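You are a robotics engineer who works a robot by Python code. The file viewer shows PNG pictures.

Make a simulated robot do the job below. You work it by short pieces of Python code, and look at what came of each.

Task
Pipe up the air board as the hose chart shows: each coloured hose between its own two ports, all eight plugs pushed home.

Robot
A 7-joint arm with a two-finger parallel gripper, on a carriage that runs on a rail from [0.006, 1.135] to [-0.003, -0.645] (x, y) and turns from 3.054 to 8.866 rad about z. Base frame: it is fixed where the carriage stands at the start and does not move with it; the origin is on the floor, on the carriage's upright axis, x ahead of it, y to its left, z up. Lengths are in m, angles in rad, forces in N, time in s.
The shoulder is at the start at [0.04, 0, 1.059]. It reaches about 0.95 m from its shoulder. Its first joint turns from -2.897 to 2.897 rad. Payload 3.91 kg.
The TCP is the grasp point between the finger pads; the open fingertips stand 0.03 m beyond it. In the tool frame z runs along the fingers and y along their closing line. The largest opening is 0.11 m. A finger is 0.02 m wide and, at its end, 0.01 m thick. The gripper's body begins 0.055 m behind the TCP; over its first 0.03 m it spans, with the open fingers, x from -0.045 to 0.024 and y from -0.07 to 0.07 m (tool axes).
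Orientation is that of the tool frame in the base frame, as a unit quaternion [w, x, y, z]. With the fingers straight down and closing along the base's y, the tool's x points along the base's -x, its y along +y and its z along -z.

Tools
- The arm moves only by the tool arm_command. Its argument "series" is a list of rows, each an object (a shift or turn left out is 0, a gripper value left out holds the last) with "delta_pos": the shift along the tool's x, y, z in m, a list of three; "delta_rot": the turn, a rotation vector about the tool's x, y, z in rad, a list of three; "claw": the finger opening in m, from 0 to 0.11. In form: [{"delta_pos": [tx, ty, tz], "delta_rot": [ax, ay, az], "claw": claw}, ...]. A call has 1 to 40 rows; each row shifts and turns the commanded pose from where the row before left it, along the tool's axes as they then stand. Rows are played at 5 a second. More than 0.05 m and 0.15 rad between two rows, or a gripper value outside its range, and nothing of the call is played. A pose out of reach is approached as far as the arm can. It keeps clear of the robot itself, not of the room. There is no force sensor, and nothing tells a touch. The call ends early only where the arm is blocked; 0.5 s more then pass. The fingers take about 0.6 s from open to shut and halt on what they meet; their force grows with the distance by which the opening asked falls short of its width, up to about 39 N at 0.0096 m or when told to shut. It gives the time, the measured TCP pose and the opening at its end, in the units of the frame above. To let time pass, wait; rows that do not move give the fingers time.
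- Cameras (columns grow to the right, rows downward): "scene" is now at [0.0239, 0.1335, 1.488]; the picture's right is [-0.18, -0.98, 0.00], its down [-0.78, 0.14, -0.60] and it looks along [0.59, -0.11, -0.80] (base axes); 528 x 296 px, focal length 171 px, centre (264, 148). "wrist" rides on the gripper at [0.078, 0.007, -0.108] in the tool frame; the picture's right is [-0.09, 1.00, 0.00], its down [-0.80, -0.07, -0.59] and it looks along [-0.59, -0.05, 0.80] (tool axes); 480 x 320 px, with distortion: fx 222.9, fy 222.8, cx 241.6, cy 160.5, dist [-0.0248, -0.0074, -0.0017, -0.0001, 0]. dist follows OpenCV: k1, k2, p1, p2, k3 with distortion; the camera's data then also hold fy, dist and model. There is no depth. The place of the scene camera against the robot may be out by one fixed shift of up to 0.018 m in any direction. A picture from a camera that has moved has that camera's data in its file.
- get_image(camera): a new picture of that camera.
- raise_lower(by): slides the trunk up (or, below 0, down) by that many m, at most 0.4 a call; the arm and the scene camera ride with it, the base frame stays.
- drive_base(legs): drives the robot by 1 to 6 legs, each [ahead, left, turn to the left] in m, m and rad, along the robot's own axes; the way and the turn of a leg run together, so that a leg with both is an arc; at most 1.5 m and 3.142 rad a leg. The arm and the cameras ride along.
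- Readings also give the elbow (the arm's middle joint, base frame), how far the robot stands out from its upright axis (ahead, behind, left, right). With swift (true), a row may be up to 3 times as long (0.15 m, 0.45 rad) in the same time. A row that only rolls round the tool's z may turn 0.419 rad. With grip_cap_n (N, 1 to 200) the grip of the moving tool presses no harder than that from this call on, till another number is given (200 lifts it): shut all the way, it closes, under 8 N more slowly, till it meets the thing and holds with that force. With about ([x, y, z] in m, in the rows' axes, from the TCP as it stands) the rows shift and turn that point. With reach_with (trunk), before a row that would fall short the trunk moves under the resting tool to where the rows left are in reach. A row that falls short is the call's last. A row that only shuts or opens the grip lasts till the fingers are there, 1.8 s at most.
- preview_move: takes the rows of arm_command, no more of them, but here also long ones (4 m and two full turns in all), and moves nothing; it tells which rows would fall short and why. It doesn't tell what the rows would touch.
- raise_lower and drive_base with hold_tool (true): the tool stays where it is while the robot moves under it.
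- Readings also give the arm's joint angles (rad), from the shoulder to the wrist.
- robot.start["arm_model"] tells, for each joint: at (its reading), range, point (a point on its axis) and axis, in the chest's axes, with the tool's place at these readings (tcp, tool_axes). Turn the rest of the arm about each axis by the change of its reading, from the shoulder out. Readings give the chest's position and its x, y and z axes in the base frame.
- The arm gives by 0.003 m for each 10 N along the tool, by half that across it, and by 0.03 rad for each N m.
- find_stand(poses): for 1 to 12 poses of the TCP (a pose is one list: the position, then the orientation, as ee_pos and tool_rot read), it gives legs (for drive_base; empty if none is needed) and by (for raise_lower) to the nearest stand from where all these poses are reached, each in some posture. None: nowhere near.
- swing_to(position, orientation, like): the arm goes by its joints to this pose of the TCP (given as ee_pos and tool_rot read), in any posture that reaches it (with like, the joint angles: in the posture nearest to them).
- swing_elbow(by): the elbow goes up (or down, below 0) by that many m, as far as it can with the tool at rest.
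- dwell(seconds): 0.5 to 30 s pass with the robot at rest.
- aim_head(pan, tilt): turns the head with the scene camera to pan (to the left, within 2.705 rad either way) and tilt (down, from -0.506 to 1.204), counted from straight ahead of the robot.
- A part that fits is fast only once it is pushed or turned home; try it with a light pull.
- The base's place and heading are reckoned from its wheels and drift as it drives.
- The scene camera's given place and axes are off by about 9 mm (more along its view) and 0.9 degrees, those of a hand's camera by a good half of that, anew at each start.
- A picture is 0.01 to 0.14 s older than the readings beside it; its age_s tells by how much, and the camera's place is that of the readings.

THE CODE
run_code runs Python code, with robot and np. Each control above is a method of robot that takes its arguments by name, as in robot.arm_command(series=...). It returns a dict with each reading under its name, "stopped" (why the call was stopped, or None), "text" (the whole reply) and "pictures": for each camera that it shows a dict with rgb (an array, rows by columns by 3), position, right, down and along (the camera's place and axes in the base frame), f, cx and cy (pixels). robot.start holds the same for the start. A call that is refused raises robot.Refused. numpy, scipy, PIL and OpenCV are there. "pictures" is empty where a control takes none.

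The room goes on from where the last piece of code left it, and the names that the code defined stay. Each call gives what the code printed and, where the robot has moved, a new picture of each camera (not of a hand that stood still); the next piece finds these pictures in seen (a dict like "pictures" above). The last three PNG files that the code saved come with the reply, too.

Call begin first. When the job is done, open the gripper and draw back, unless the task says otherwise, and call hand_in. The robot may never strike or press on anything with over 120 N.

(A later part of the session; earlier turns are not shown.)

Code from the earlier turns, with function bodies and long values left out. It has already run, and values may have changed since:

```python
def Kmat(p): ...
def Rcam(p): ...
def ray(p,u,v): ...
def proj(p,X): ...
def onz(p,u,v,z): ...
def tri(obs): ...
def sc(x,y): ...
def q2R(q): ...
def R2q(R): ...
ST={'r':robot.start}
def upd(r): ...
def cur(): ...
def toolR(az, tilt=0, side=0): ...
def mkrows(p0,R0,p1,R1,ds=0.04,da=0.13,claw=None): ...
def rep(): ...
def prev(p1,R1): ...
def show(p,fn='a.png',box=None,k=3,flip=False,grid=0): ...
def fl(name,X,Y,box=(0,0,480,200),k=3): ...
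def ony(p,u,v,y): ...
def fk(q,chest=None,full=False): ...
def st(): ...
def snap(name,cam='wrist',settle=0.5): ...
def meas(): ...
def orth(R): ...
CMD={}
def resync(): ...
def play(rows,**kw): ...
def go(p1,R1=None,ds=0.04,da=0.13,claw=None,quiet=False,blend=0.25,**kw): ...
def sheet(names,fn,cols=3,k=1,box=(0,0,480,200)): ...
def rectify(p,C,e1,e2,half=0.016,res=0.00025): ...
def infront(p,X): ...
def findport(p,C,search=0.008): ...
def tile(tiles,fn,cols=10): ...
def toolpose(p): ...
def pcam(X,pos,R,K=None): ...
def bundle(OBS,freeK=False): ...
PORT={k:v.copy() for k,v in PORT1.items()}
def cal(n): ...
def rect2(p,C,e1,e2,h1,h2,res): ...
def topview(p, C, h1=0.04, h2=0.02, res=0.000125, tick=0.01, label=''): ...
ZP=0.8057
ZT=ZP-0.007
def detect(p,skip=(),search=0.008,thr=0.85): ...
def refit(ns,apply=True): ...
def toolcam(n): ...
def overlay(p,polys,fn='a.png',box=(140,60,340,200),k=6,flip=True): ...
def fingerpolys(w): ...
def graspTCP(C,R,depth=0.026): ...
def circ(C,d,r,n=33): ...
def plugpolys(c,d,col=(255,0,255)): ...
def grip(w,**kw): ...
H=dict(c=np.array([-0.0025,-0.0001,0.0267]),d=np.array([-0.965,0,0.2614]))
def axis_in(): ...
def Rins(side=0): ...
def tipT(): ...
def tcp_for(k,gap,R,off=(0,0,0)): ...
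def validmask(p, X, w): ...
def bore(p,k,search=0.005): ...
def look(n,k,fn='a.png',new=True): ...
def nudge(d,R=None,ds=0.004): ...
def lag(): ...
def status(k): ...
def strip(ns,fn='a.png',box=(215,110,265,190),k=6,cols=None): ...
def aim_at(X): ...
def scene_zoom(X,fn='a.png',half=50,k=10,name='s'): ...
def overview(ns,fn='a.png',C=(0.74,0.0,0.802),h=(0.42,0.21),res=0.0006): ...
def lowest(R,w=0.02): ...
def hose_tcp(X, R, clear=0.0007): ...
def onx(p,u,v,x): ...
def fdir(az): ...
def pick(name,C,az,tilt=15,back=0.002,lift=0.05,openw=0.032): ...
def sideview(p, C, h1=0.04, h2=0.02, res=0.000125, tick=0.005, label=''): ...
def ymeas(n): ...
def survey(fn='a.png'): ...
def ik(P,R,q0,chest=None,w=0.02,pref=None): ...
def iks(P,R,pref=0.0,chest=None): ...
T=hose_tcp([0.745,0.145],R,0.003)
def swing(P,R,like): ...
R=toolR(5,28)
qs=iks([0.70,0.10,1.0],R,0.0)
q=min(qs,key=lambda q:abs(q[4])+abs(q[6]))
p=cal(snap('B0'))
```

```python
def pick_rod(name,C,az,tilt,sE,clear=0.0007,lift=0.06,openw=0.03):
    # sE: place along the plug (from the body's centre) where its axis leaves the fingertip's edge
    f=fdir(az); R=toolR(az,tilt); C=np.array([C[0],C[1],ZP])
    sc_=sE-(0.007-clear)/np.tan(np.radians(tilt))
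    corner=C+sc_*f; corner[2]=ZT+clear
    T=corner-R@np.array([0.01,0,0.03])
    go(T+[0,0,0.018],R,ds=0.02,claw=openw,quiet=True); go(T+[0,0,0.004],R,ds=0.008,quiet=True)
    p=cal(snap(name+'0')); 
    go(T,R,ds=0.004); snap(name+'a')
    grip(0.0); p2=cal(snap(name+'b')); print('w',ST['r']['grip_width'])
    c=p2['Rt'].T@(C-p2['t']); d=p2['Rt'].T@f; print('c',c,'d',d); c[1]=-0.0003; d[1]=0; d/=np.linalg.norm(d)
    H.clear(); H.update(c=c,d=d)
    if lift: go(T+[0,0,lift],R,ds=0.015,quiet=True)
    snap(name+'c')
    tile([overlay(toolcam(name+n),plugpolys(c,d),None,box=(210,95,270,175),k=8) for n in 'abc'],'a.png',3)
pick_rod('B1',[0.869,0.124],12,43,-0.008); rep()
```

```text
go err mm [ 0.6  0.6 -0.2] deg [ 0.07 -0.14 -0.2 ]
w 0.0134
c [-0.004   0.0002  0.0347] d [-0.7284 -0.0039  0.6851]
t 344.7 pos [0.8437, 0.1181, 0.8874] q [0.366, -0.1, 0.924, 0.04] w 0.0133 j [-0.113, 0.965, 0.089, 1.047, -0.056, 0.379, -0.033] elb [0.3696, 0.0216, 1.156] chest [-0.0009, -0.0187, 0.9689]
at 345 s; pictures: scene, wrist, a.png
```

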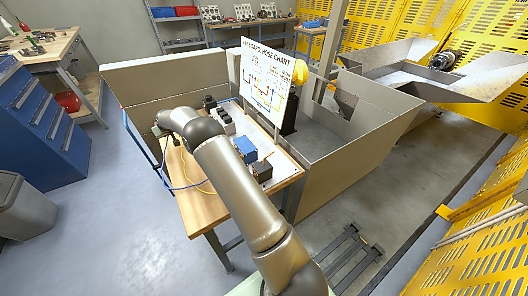

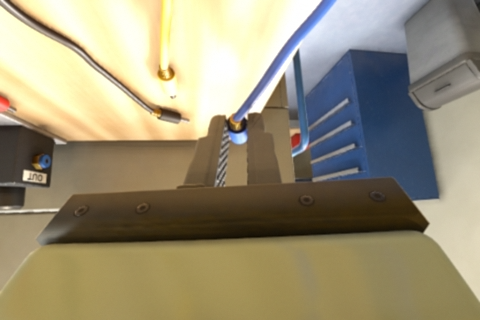

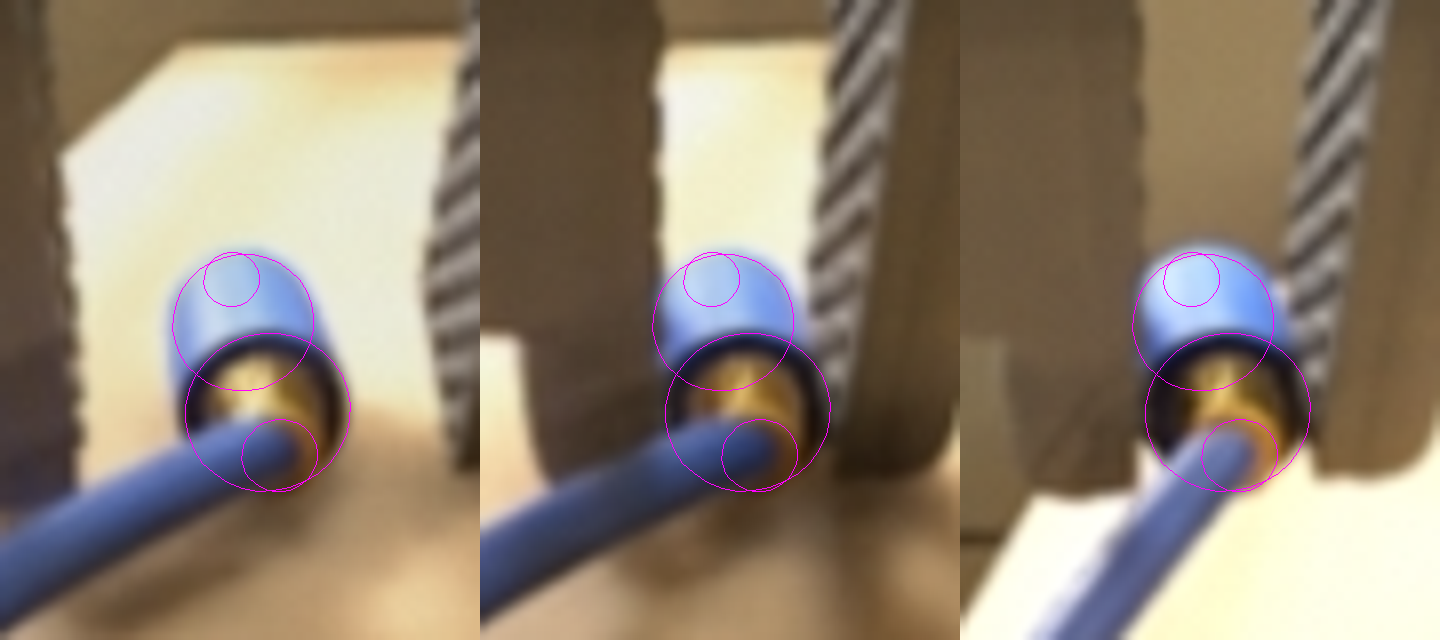

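```python
H['c']=H['c']+np.array([-0.0004,0,-0.0002])
go([0.76,0.07,0.93],toolR(-30,30),ds=0.02,da=0.1,quiet=True)
go([0.64,0.0,0.94],toolR(-70,10),ds=0.02,da=0.1,quiet=True)
Rr=toolR(np.degrees(np.arctan2(axis_in()[1],axis_in()[0])),0)
go([0.585,-0.07,0.93],Rr,ds=0.02,da=0.1); rep()
p=cal(snap('R0')); print({k:((d['X']-PORT[k])*1000).round(1) for k,d in detect(p,thr=0.7).items()})
topview(p,PORT['REAR']+[0,0.025,0],0.03,0.045,res=0.0001,tick=0.005).save('a.png')
```

```text
go err mm [ 0.2  0.8 -1.6] deg [ 0.04  0.21 -0.06]
t 350.5 pos [0.5864, -0.0685, 0.9287] q [-0.002, 0.707, 0.707, -0.001] w 0.0132 j [-0.288, 0.565, -0.538, 1.588, 0.316, 1.08, 1.243] elb [0.2647, 0.0298, 1.2715] chest [-0.0009, -0.0186, 0.9689]
{'BLOW': array([ 2.1,  0. , -3. ])}
at 351 s; pictures: scene, wrist, a.png
```

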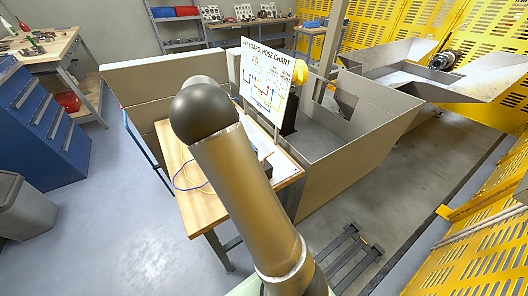

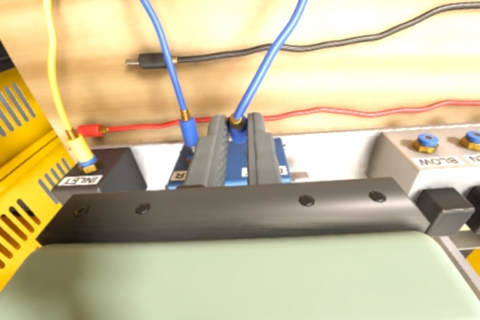

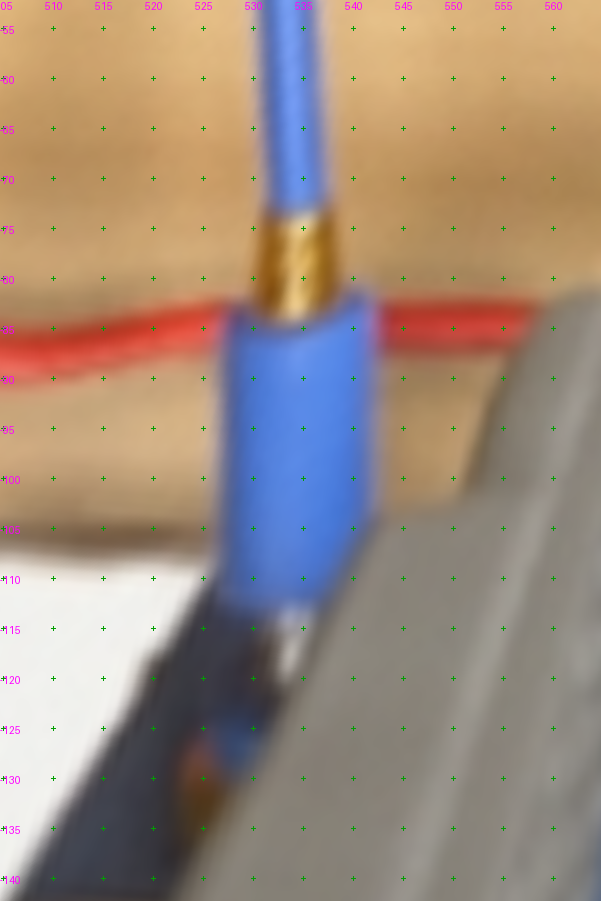

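```python
def rod_tcp(k,yrear,R,off): return PORT[k]-axis_in()*yrear+np.array(off)-R@tipT()
Tq=rod_tcp('REAR',0.047,Rr,(0,0,0.0074))
go(Tq+[0,0.0,0.02],Rr,ds=0.015); go(Tq,Rr,ds=0.006)
def rodview(n,k,depth,fn='a.png',box=(205,95,275,190),kk=8):
    p=cal(n); a=axis_in(); c=p['t']+p['Rt']@H['c']; d=p['Rt']@H['d']
    polys=plugpolys(c,d)+plugpolys(PORT[k]+a*(depth-0.029),a,(0,255,0))+[(circ(PORT[k],a,0.0085),(255,255,0))]
    ims=[overlay(p,pl,None,box=box,k=kk) for pl in ([],polys)]
    if fn: tile(ims,fn,2)
    return ims
snap('R1'); status('REAR'); rodview('R1','REAR',0.003)
```

```text
go err mm [-0.3 -0.2 -0.7] deg [ 0.1   0.11 -0.09]
go err mm [-1.2 -0.6  0.5] deg [0.03 0.17 0.01]
tip meas [-1.2 46.4  7.9] cmd [-0.2 46.9  7.5] lag [-1.  -0.4  0.4] rot [0.03 0.13 0.01] w 0.0132
at 354 s; pictures: scene, wrist, a.png
```

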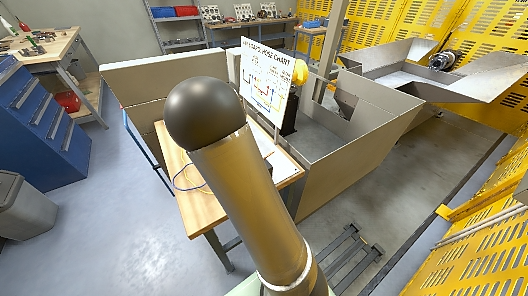

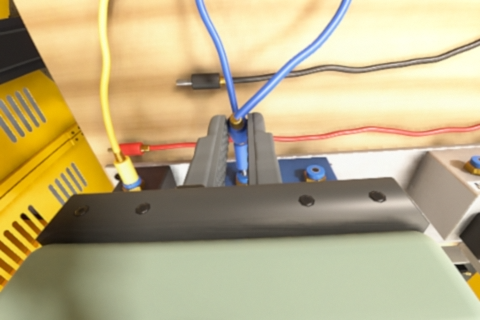

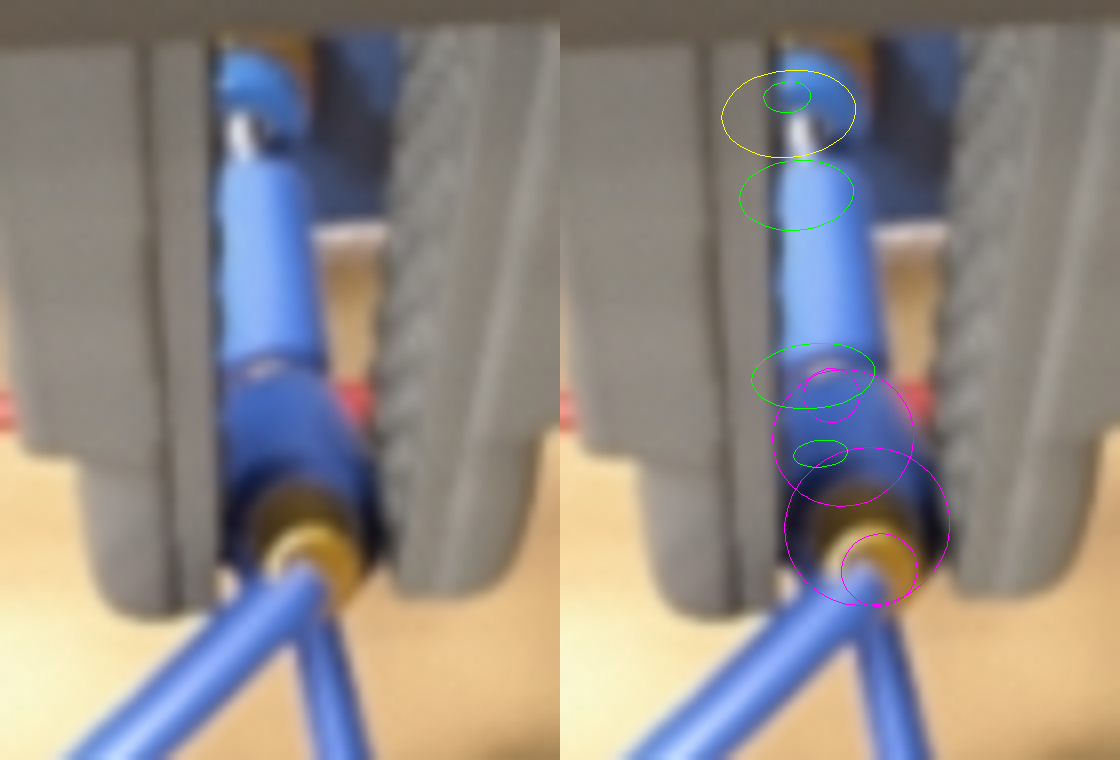

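```python
a=axis_in(); ns=[]
nudge(a*0.004+np.array([0,0,-0.0004]),ds=0.002); status('REAR')
for i in range(6):
    nudge(a*0.002,ds=0.002); snap('Rp%d'%i); ns.append('Rp%d'%i); status('REAR')
strip(ns,k=8,cols=3,box=(215,110,265,190))
```

```text
tip meas [-0.7 44.6  8.2] cmd [-0.2 42.9  7.1] lag [-0.5  1.7  1.1] rot [0.07 0.14 0.03] w 0.0132
tip meas [-0.6 40.5  8.1] cmd [-0.2 40.9  7.1] lag [-0.3 -0.3  1. ] rot [ 0.05  0.14 -0.  ] w 0.0132
tip meas [-0.4 39.   8.1] cmd [-0.2 38.9  7.1] lag [-0.2  0.2  1. ] rot [ 0.05  0.17 -0.03] w 0.0132
tip meas [-0.1 36.9  8.4] cmd [-0.2 36.9  7.1] lag [0.2 0.  1.3] rot [0.03 0.1  0.05] w 0.0132
tip meas [ 0.2 35.5  7.6] cmd [-0.3 34.9  7.1] lag [0.4 0.6 0.5] rot [0.08 0.15 0.03] w 0.0132
tip meas [ 0.6 33.9  8.9] cmd [-0.3 32.9  7.1] lag [0.9 1.  1.7] rot [0.11 0.09 0.06] w 0.0132
tip meas [ 0.1 31.4  7.1] cmd [-0.3 30.9  7.1] lag [ 0.4  0.5 -0.1] rot [0.03 0.15 0.11] w 0.0132
at 362 s; pictures: scene, wrist, a.png
```

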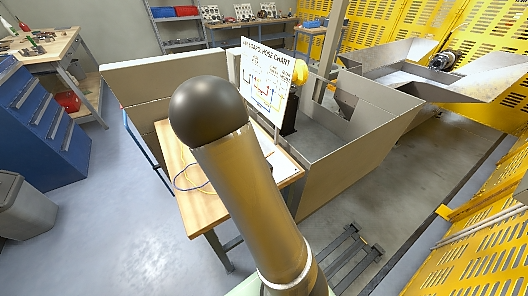

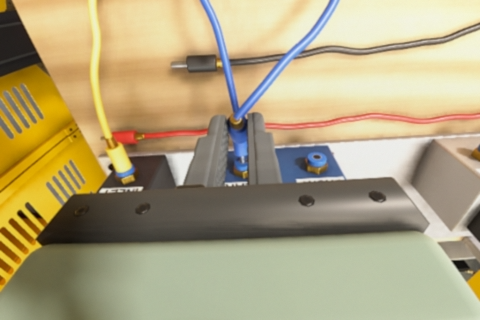

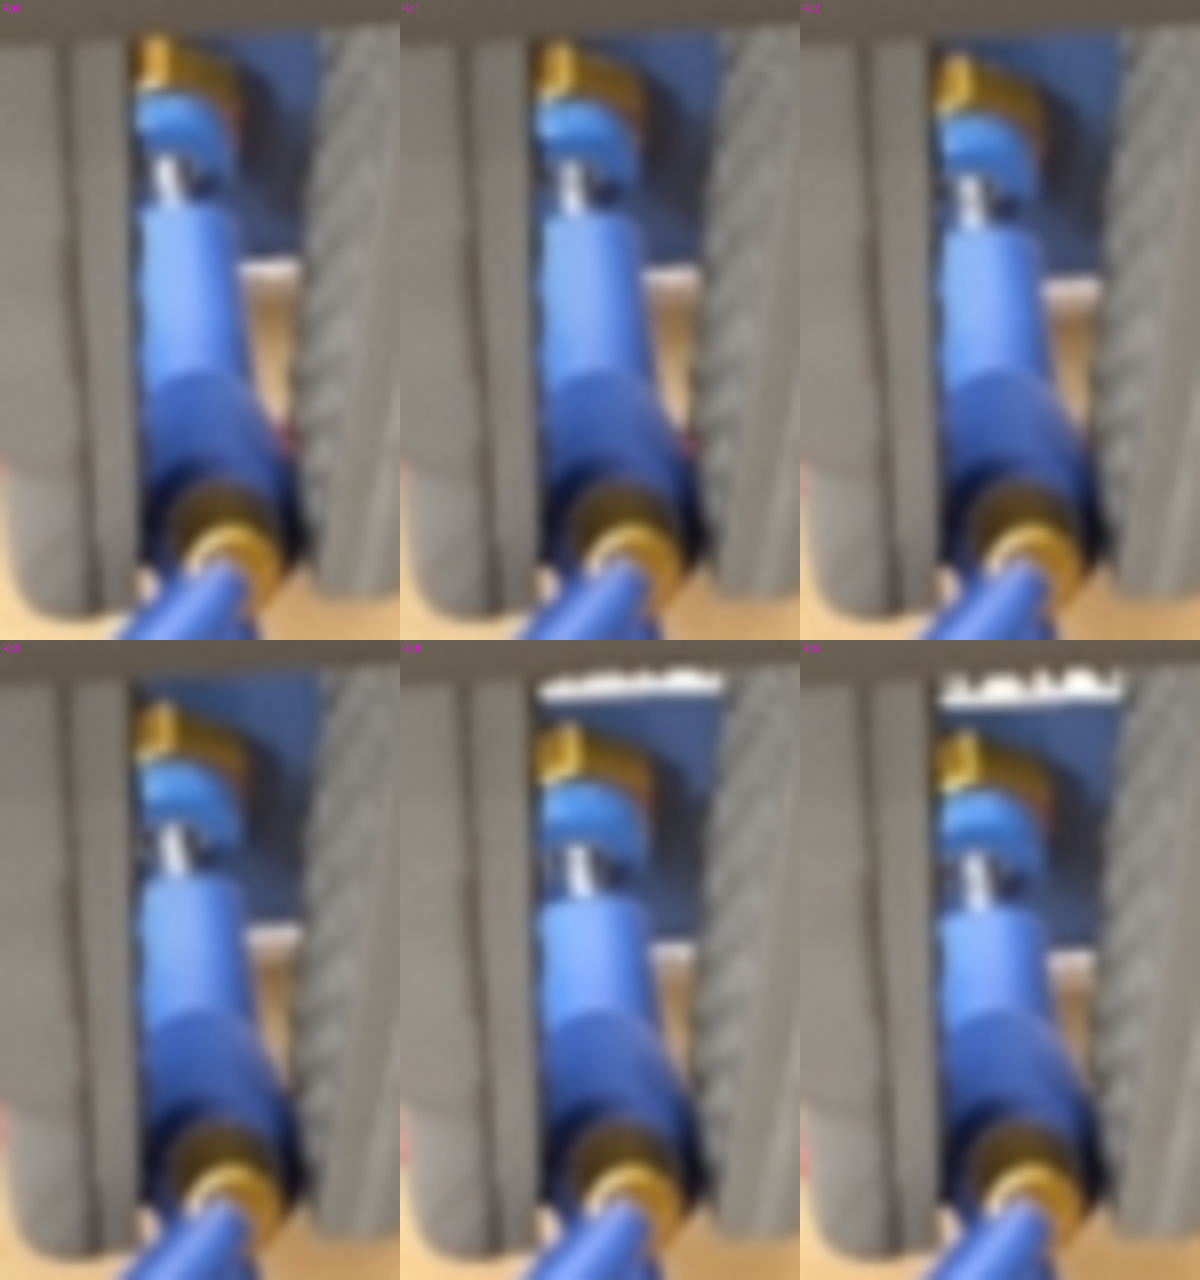

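```python
nudge(-a*0.013+np.array([0,0,0.0005]),ds=0.003); status('REAR')
nudge([0,0,-0.0035],ds=0.002); snap('Rq'); status('REAR'); ns=['Rq']
for i in range(5):
    nudge(a*0.002,ds=0.002); snap('Rq%d'%i); ns.append('Rq%d'%i); status('REAR')
strip(ns,k=8,cols=3,box=(215,110,265,190))
```

```text
tip meas [-0.2 43.8  8.7] cmd [-0.2 43.9  7.6] lag [ 0.1 -0.1  1.1] rot [0.02 0.16 0.02] w 0.0132
tip meas [-0.3 43.9  5.8] cmd [-0.2 43.9  4.1] lag [-0.   0.   1.6] rot [ 0.11  0.15 -0.01] w 0.0132
tip meas [ 0.2 42.5  5.3] cmd [-0.2 41.9  4.1] lag [0.5 0.7 1.1] rot [0.07 0.14 0.05] w 0.0132
tip meas [ 0.  39.5  5.5] cmd [-0.2 39.9  4.1] lag [ 0.3 -0.4  1.3] rot [ 0.03  0.13 -0.02] w 0.0131
tip meas [ 0.1 37.9  5.4] cmd [-0.2 37.9  4.1] lag [ 0.3 -0.   1.3] rot [ 0.07  0.12 -0.01] w 0.0131
tip meas [-1.1 35.7  6.6] cmd [-0.2 35.9  4.1] lag [-0.9 -0.1  2.5] rot [ 0.07  0.08 -0.08] w 0.0131
tip meas [-0.  34.   6.1] cmd [-0.3 33.9  4.1] lag [0.3 0.1 2. ] rot [0.05 0.13 0.04] w 0.0131
at 370 s; pictures: scene, wrist, a.png
```

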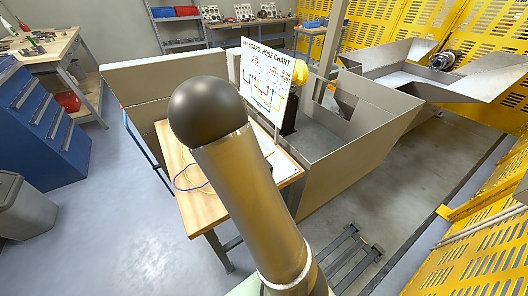

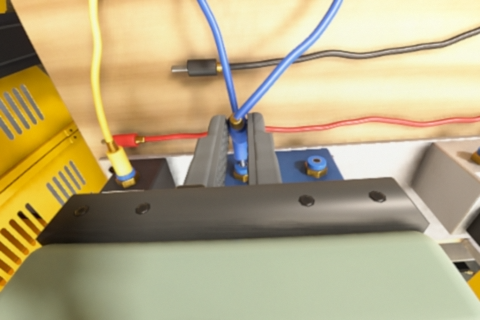

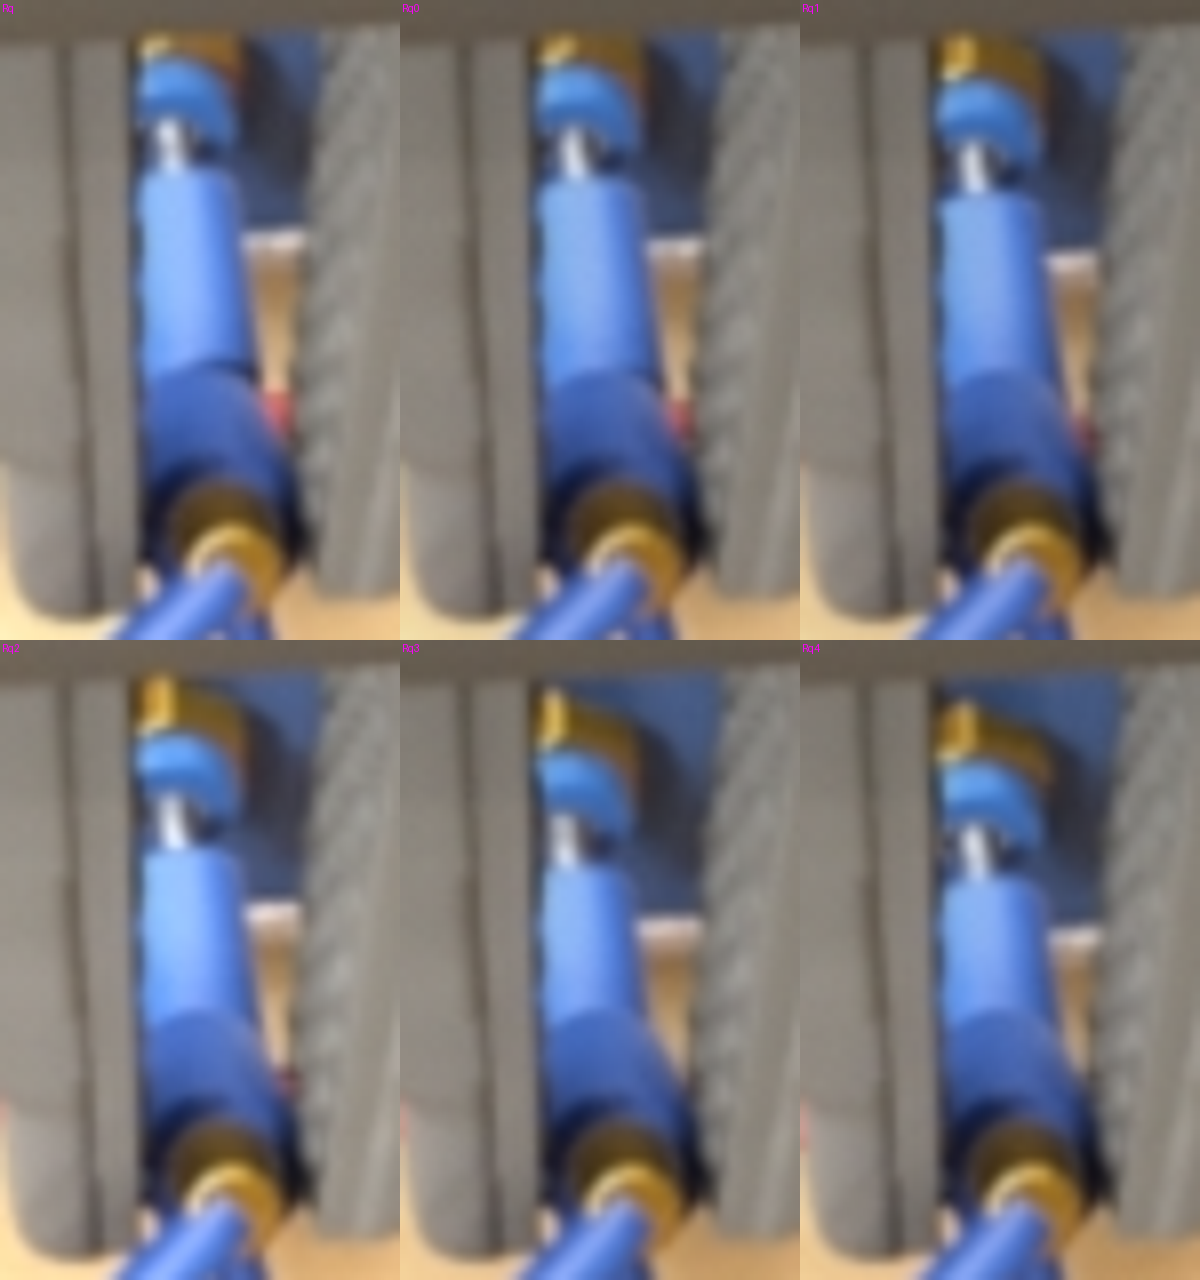

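```python
ns=[]
for i in range(3):
    nudge([0,0,-0.002],ds=0.002); snap('Rd%d'%i); ns.append('Rd%d'%i); status('REAR')
strip(ns,k=8,cols=3,box=(215,110,265,190))
nudge([0,0,0.02],ds=0.005); status('REAR')
```

```text
tip meas [-0.4 34.7  3.3] cmd [-0.3 33.9  2.1] lag [-0.1  0.8  1.2] rot [0.08 0.15 0.08] w 0.0131
tip meas [-0.8 33.8  2.2] cmd [-0.3 33.9  0.1] lag [-0.5 -0.1  2.1] rot [0.15 0.11 0.04] w 0.0131
tip meas [-0.6 34.  -0.2] cmd [-0.3 33.9 -1.9] lag [-0.3  0.2  1.7] rot [0.   0.08 0.1 ] w 0.0131
tip meas [ 0.2 34.2 18.8] cmd [-0.3 33.9 18.1] lag [0.5 0.4 0.7] rot [ 0.06  0.17 -0.1 ] w 0.0131
at 376 s; pictures: scene, wrist, a.png
```

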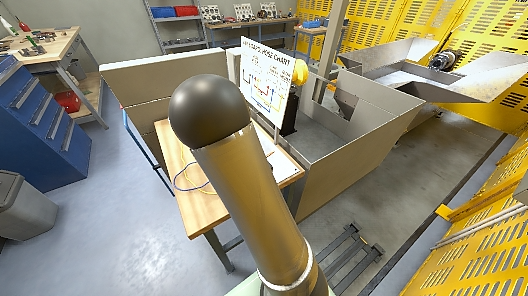

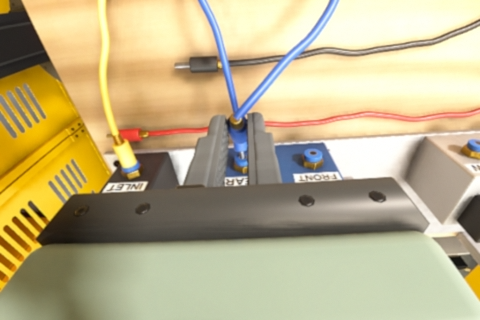

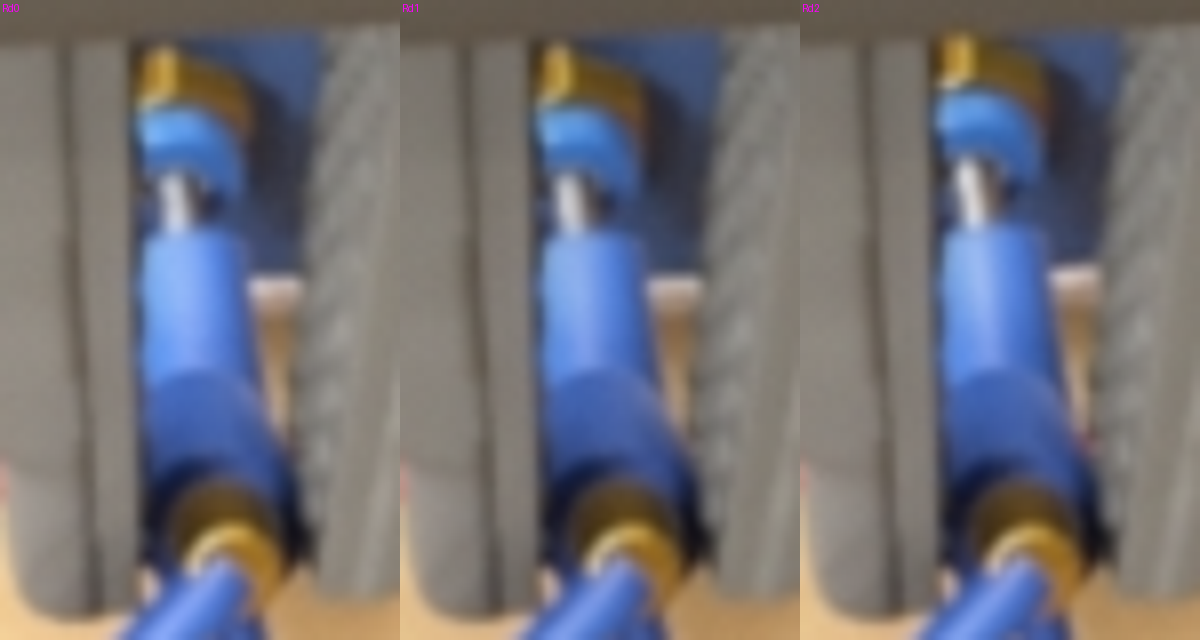

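```python
snap('Rd3')
go([0.60,-0.06,0.92],toolR(-140,5),ds=0.015,da=0.1); p=cal(snap('Rs0')); print({k:((d['X']-PORT[k])*1000).round(1) for k,d in detect(p,thr=0.7).items()})
C0=PORT['REAR']+[0,0.025,0]
ims=[topview(p,C0,0.03,0.04,res=0.000125,tick=0.005)]
go([0.60,-0.06,0.89],toolR(-150,30),ds=0.015,da=0.1); p=cal(snap('Rs1'))
ims.append(topview(p,C0,0.03,0.04,res=0.000125,tick=0.005)); tile(ims,'a.png',2)
sideview(p,C0,0.04,0.025).save('b.png')
```

```text
go err mm [-0.3  0.6  1.7] deg [-0.06 -0.25  0.02]
{'FRONT': array([-2.1,  0. , -4.7])}
go err mm [-0.4  0.4 -0. ] deg [-0.04 -0.25 -0.12]
at 381 s; pictures: scene, wrist, a.png, b.png
```

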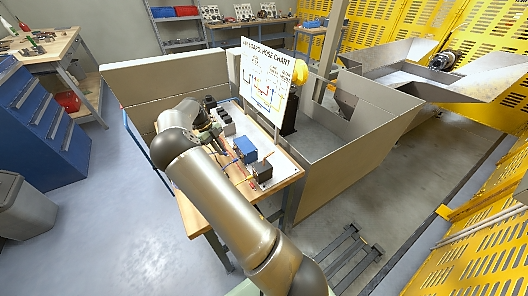

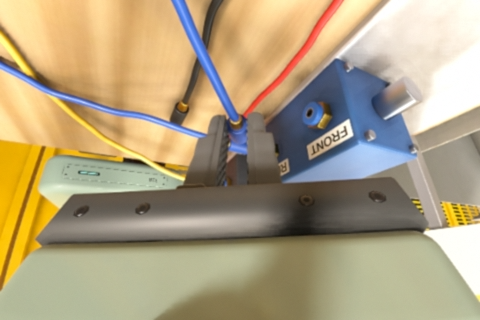

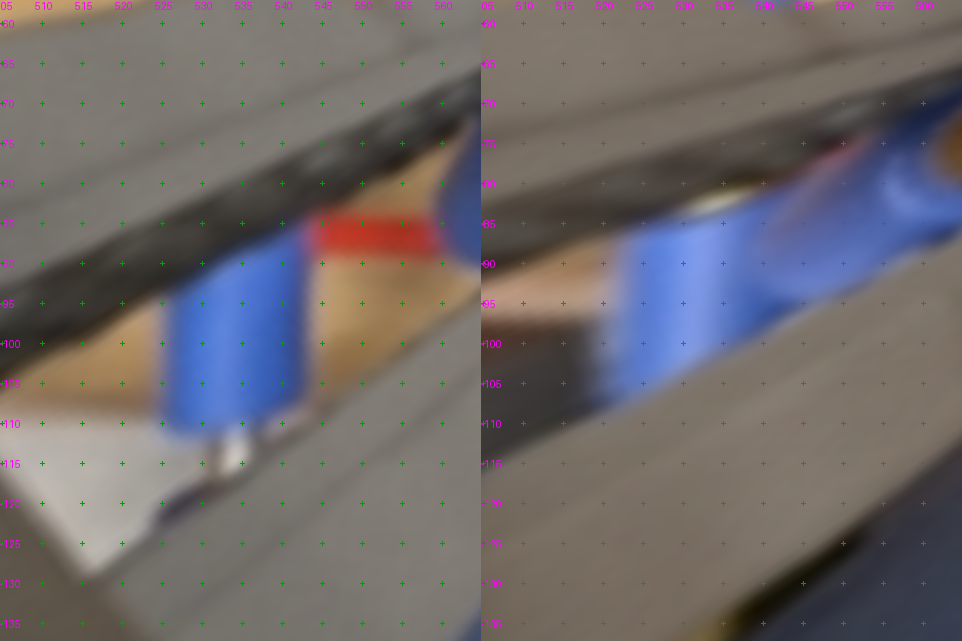

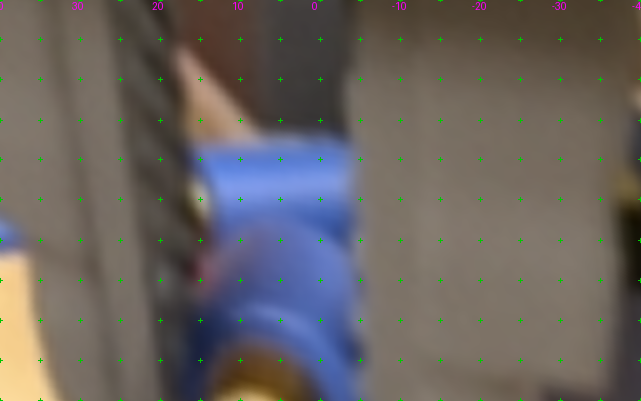

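```python
go([0.595,-0.085,0.915],toolR(-90,-3),ds=0.015,da=0.1); p=cal(snap('Rs2'))
ims=[topview(p,C0,0.025,0.04,res=0.000125,tick=0.005)]
go([0.475,-0.085,0.915],toolR(-90,-3),ds=0.02,da=0.1); p=cal(snap('Rs3'))
ims.append(topview(p,C0,0.025,0.04,res=0.000125,tick=0.005))
ims.append(topview(p,PORT['INLET']+[0,0.025,0],0.025,0.04,res=0.000125,tick=0.005))
tile(ims,'a.png',3)
```

```text
go err mm [ 1.1 -0.9  0.9] deg [0.05 0.17 0.05]
go err mm [ 1.8 -1.2  0.4] deg [ 0.02  0.14 -0.03]
at 386 s; pictures: scene, wrist, a.png
```

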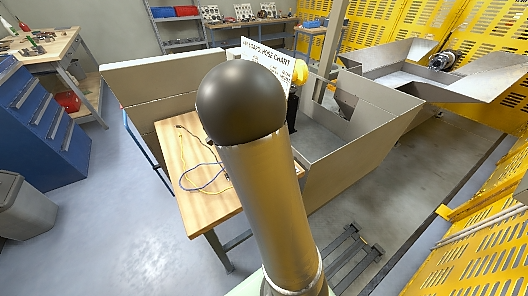

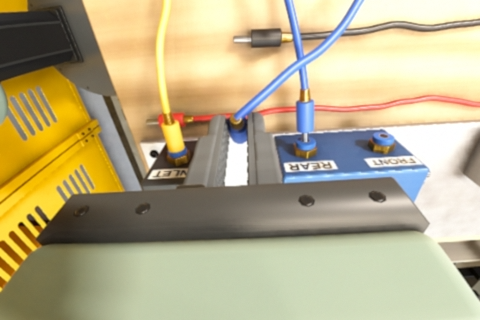

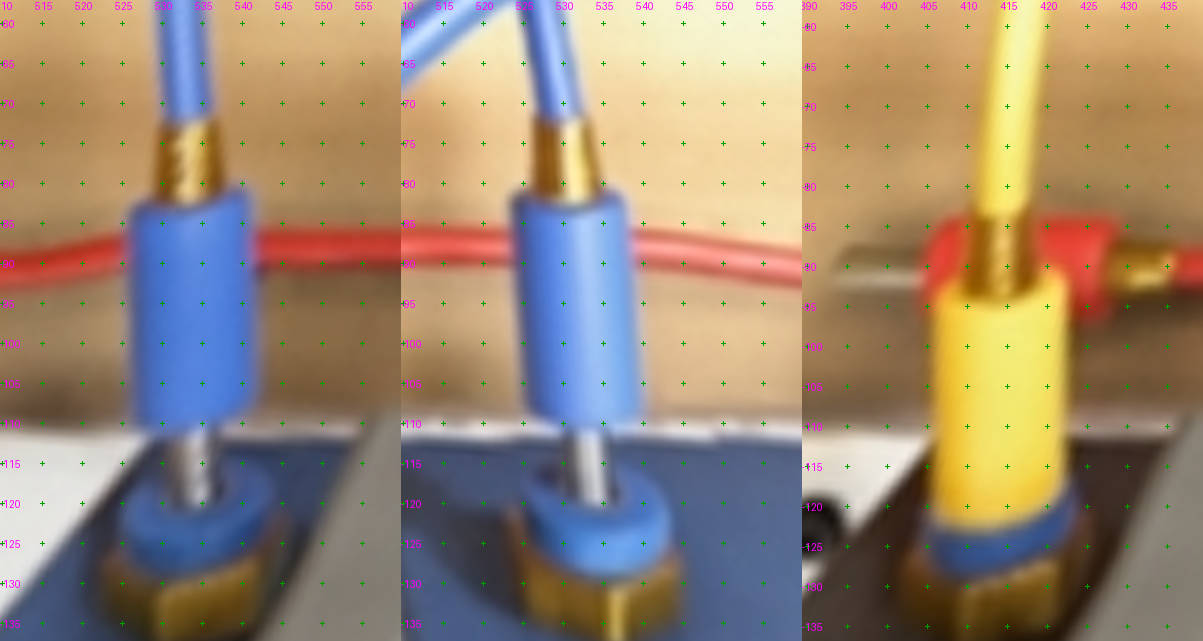

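```python
go([0.69,-0.07,0.90],toolR(-90,-3),ds=0.02); p1=cal(snap('e1'))
go([0.69,-0.04,0.88],toolR(-90,30),ds=0.02); p2=cal(snap('e2'))
go([0.66,-0.08,0.90],toolR(-90,0),ds=0.02); p3=cal(snap('e3'))
x=refit(['l1','l2','l3','e1','e2','e3','Rs3'],apply=False)
tile([topview(p,[0.67,-0.13,ZT],0.08,0.03,res=0.000125,tick=0.005) for p in(p1,p2)],'a.png',1)
```

```text
go err mm [ 0.2 -0.6  1.3] deg [ 0.02  0.22 -0.1 ]
go err mm [0.9 0.1 0.1] deg [-0.11 -0.07 -0.03]
go err mm [-0.4 -0.2  1.1] deg [ 0.03 -0.41 -0.01]
refit [('l1', 'FRONT'), ('l1', 'BLOW'), ('l1', 'OPEN'), ('l1', 'GRIP'), ('l1', 'SUPPLY'), ('l2', 'BLOW'), ('l2', 'OPEN'), ('l2', 'GRIP'), ('l2', 'SUPPLY'), ('l2', 'OUT'), ('l3', 'GRIP'), ('l3', 'SUPPLY'), ('l3', 'OUT'), ('e1', 'FRONT'), ('e1', 'BLOW'), ('e1', 'OPEN'), ('e1', 'GRIP'), ('e2', 'FRONT'), ('e2', 'BLOW'), ('e2', 'OPEN'), ('e2', 'GRIP'), ('e3', 'FRONT'), ('e3', 'BLOW'), ('e3', 'OPEN'), ('Rs3', 'FRONT')] shift mm [-0.6  1.2 -0.8] yaw deg -0.11 cost 24.6
at 394 s; pictures: scene, wrist, a.png
```

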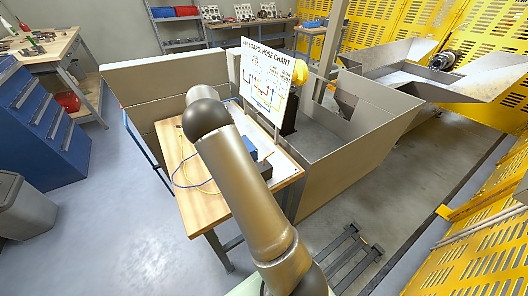

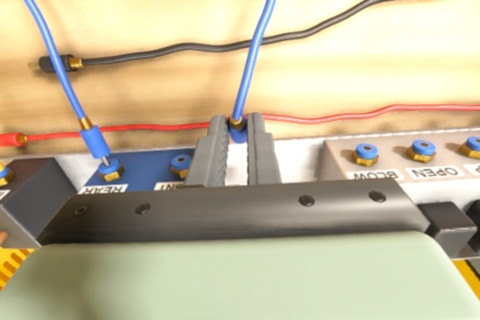

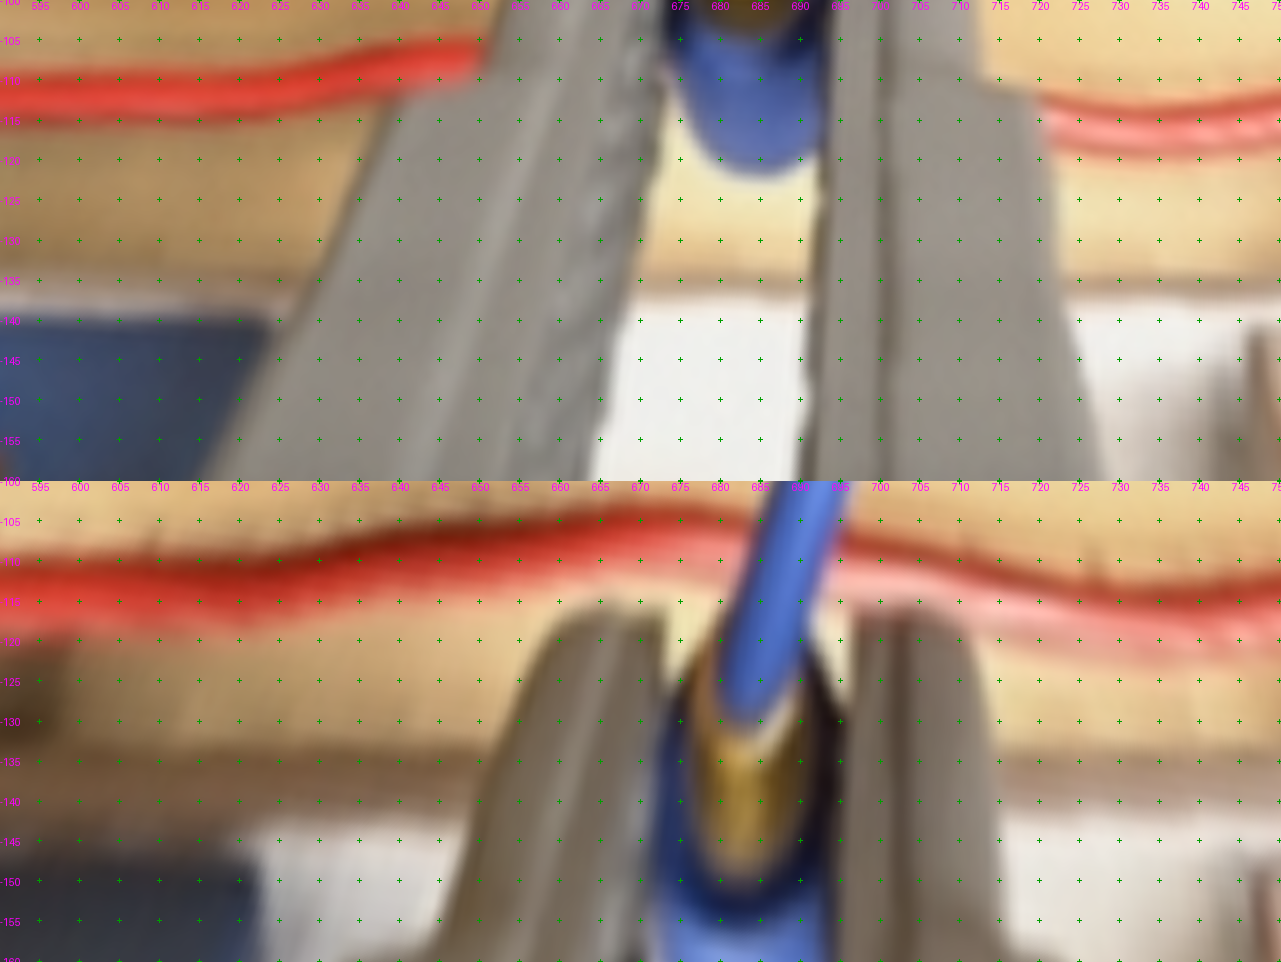

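```python
refit(['l1','l2','l3','e1','e2','e3','Rs3'])
ZT=0.7983; ZP=ZT+0.0073
Rr=toolR(-90.2,0)
piv=H['c']-0.0105*H['d']; print('pivot',piv,'tip',tipT())
def dT_(t): return np.array([-np.cos(np.radians(t)),0,np.sin(np.radians(t))])
def tipworld(t): # tip centre when it sits in the corner
    return np.array([0.69,-0.134+0.003*np.sin(np.radians(t))+0.0003,ZT+0.003*np.cos(np.radians(t))+0.0015])
T0=tipworld(43)-Rr@tipT()
go(T0+[0,0.008,0.02],Rr,ds=0.015); go(T0+[0,0.006,0],Rr,ds=0.006); go(T0+[0,0.001,0],Rr,ds=0.003)
play([{'claw':0.0}],grip_cap_n=4); snap('pv0'); ns=['pv0']
for i,t in enumerate((50,58,66,74,80)):
    Tn=tipworld(t)-Rr@(piv+0.0395*dT_(t)); nudge(Tn-CMD['p'],ds=0.002); snap('pv%d'%(i+1)); ns.append('pv%d'%(i+1)); print(t,((meas()[0]-CMD['p'])*1000).round(1),ST['r']['grip_width'])
tile([overlay(toolcam(n),plugpolys(piv+0.0105*dT_(t),dT_(t)),None,box=(215,95,265,165),k=8) for n,t in zip(ns,(43,50,58,66,74,80))],'a.png',3)
```

```text
refit [('l1', 'FRONT'), ('l1', 'BLOW'), ('l1', 'OPEN'), ('l1', 'GRIP'), ('l1', 'SUPPLY'), ('l2', 'BLOW'), ('l2', 'OPEN'), ('l2', 'GRIP'), ('l2', 'SUPPLY'), ('l2', 'OUT'), ('l3', 'GRIP'), ('l3', 'SUPPLY'), ('l3', 'OUT'), ('e1', 'FRONT'), ('e1', 'BLOW'), ('e1', 'OPEN'), ('e1', 'GRIP'), ('e2', 'FRONT'), ('e2', 'BLOW'), ('e2', 'OPEN'), ('e2', 'GRIP'), ('e3', 'FRONT'), ('e3', 'BLOW'), ('e3', 'OPEN'), ('Rs3', 'FRONT')] shift mm [-0.6  1.2 -0.8] yaw deg -0.11 cost 24.6
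pivot [ 0.0032 -0.0003  0.0273] tip [-0.0256 -0.0003  0.0544]
go err mm [-0.2 -0.4 -1.6] deg [ 0.12 -0.07  0.19]
go err mm [ 0.  -0.6  0.5] deg [ 0.04 -0.08  0.23]
go err mm [-0.1  0.7  0.2] deg [ 0.02 -0.12  0.25]
50 [-0.7  1.2  0.7] 0.014
58 [-0.9  0.6  0.6] 0.0144
66 [ 0.3 -0.1  0.1] 0.0144
74 [ 0.7  0.6 -0.7] 0.0144
80 [0.2 1.1 0.4] 0.0144
at 404 s; pictures: scene, wrist, a.png
```

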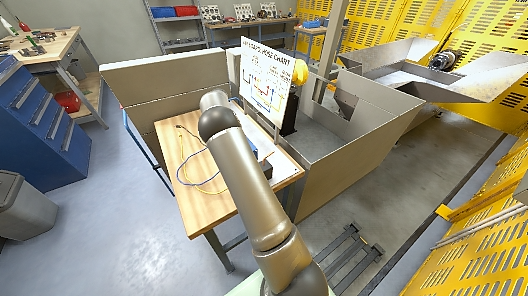

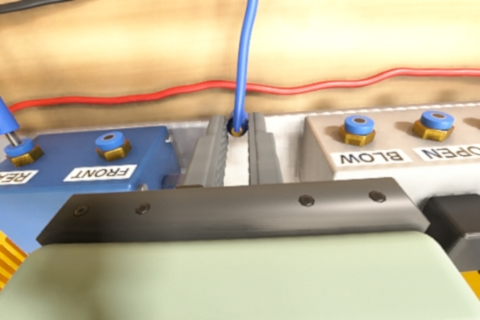

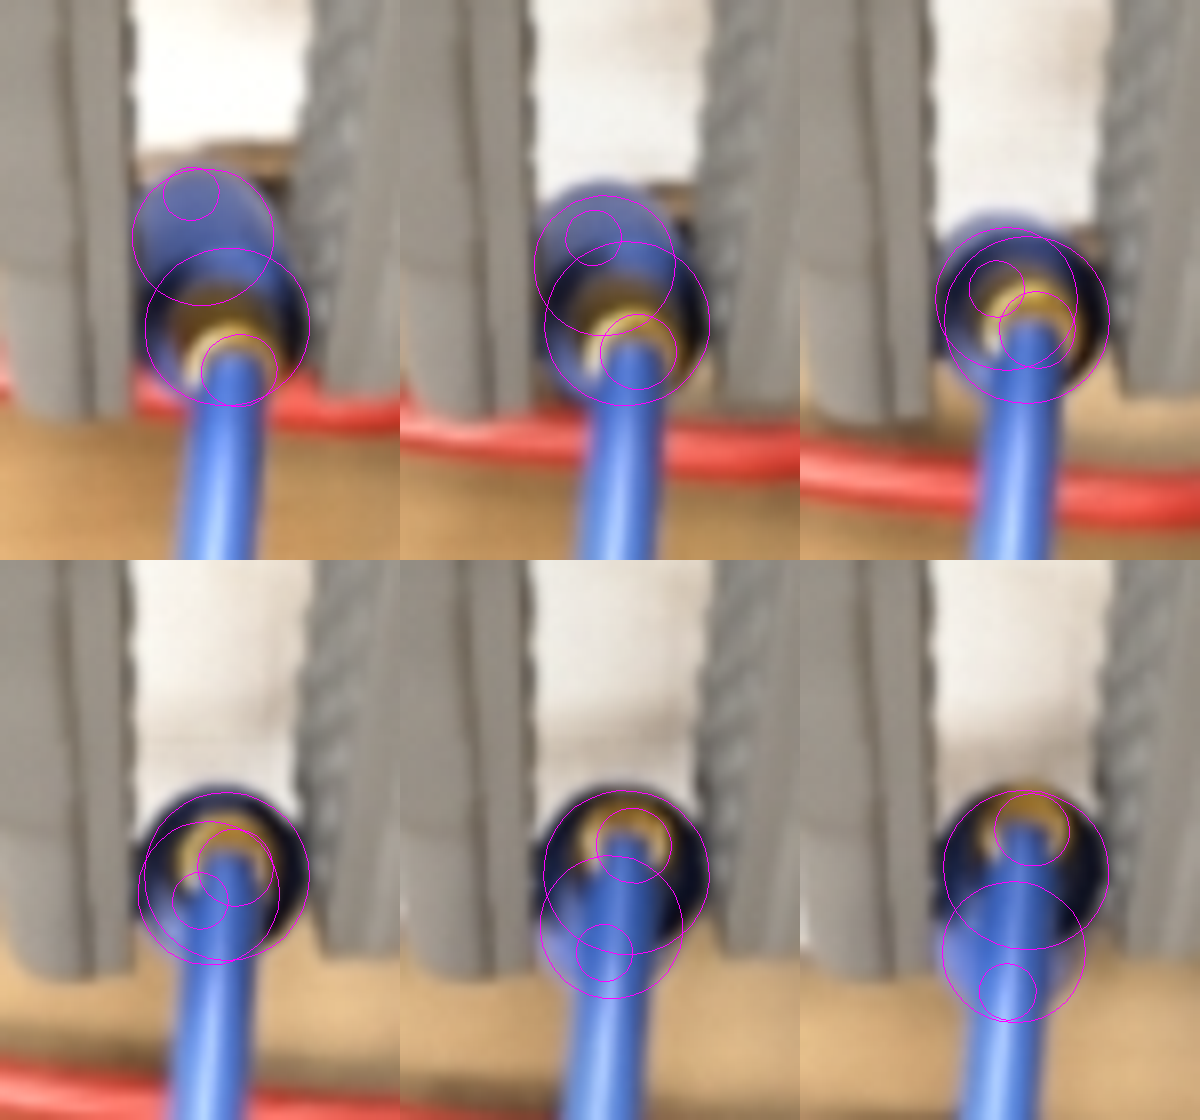

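```python
d80=dT_(80); tipn=piv+0.0322*d80; print(tipn)
Tn=np.array([0.69,-0.1305,ZT+0.0005])-Rr@tipn
nudge(Tn-CMD['p'],ds=0.002); snap('pw0'); print(((meas()[0]-CMD['p'])*1000).round(1))
play([{'claw':0.0}],grip_cap_n=200); p=cal(snap('pw1')); print('tcp z over bench',p['t'][2]-ZT, ST['r']['grip_width'])
H['d']=d80; H['c']=tipn-0.029*d80
nudge([0,0.002,0.0025],ds=0.002); snap('pw2'); ns=['pw2']; print(((meas()[0]-CMD['p'])*1000).round(1))
for i in range(5):
    nudge([0,-0.002,0],ds=0.002); snap('pw%d'%(i+3)); ns.append('pw%d'%(i+3)); tm,tcm,rv=lag(); print(tm,((tm-tcm)*1000).round(1),rv.round(2),ST['r']['grip_width'])
tile([overlay(toolcam(n),plugpolys(H['c'],H['d']),None,box=(215,95,265,165),k=8) for n in ns],'a.png',3)
```

```text
[-0.0024 -0.0003  0.0591]
[-0.3 -0.8  2. ]
tcp z over bench 0.061504990195835885 0.0135
[ 0.1  0.  -0.2]
[ 0.6892 -0.1306  0.8022] [-0.9 -0.1  0.9] [-0.02  0.08  0.1 ] 0.0135
[ 0.6886 -0.1319  0.8024] [-1.5  0.6  1.1] [0.08 0.14 0.03] 0.0135
[ 0.6888 -0.1315  0.8026] [-1.2  3.   1.3] [0.36 0.13 0.21] 0.0135
[ 0.6897 -0.1327  0.8028] [-0.4  3.8  1.5] [0.55 0.15 0.21] 0.0135
[ 0.6895 -0.1359  0.8031] [-0.6  2.6  1.8] [0.52 0.07 0.21] 0.0135
at 414 s; pictures: scene, wrist, a.png
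```

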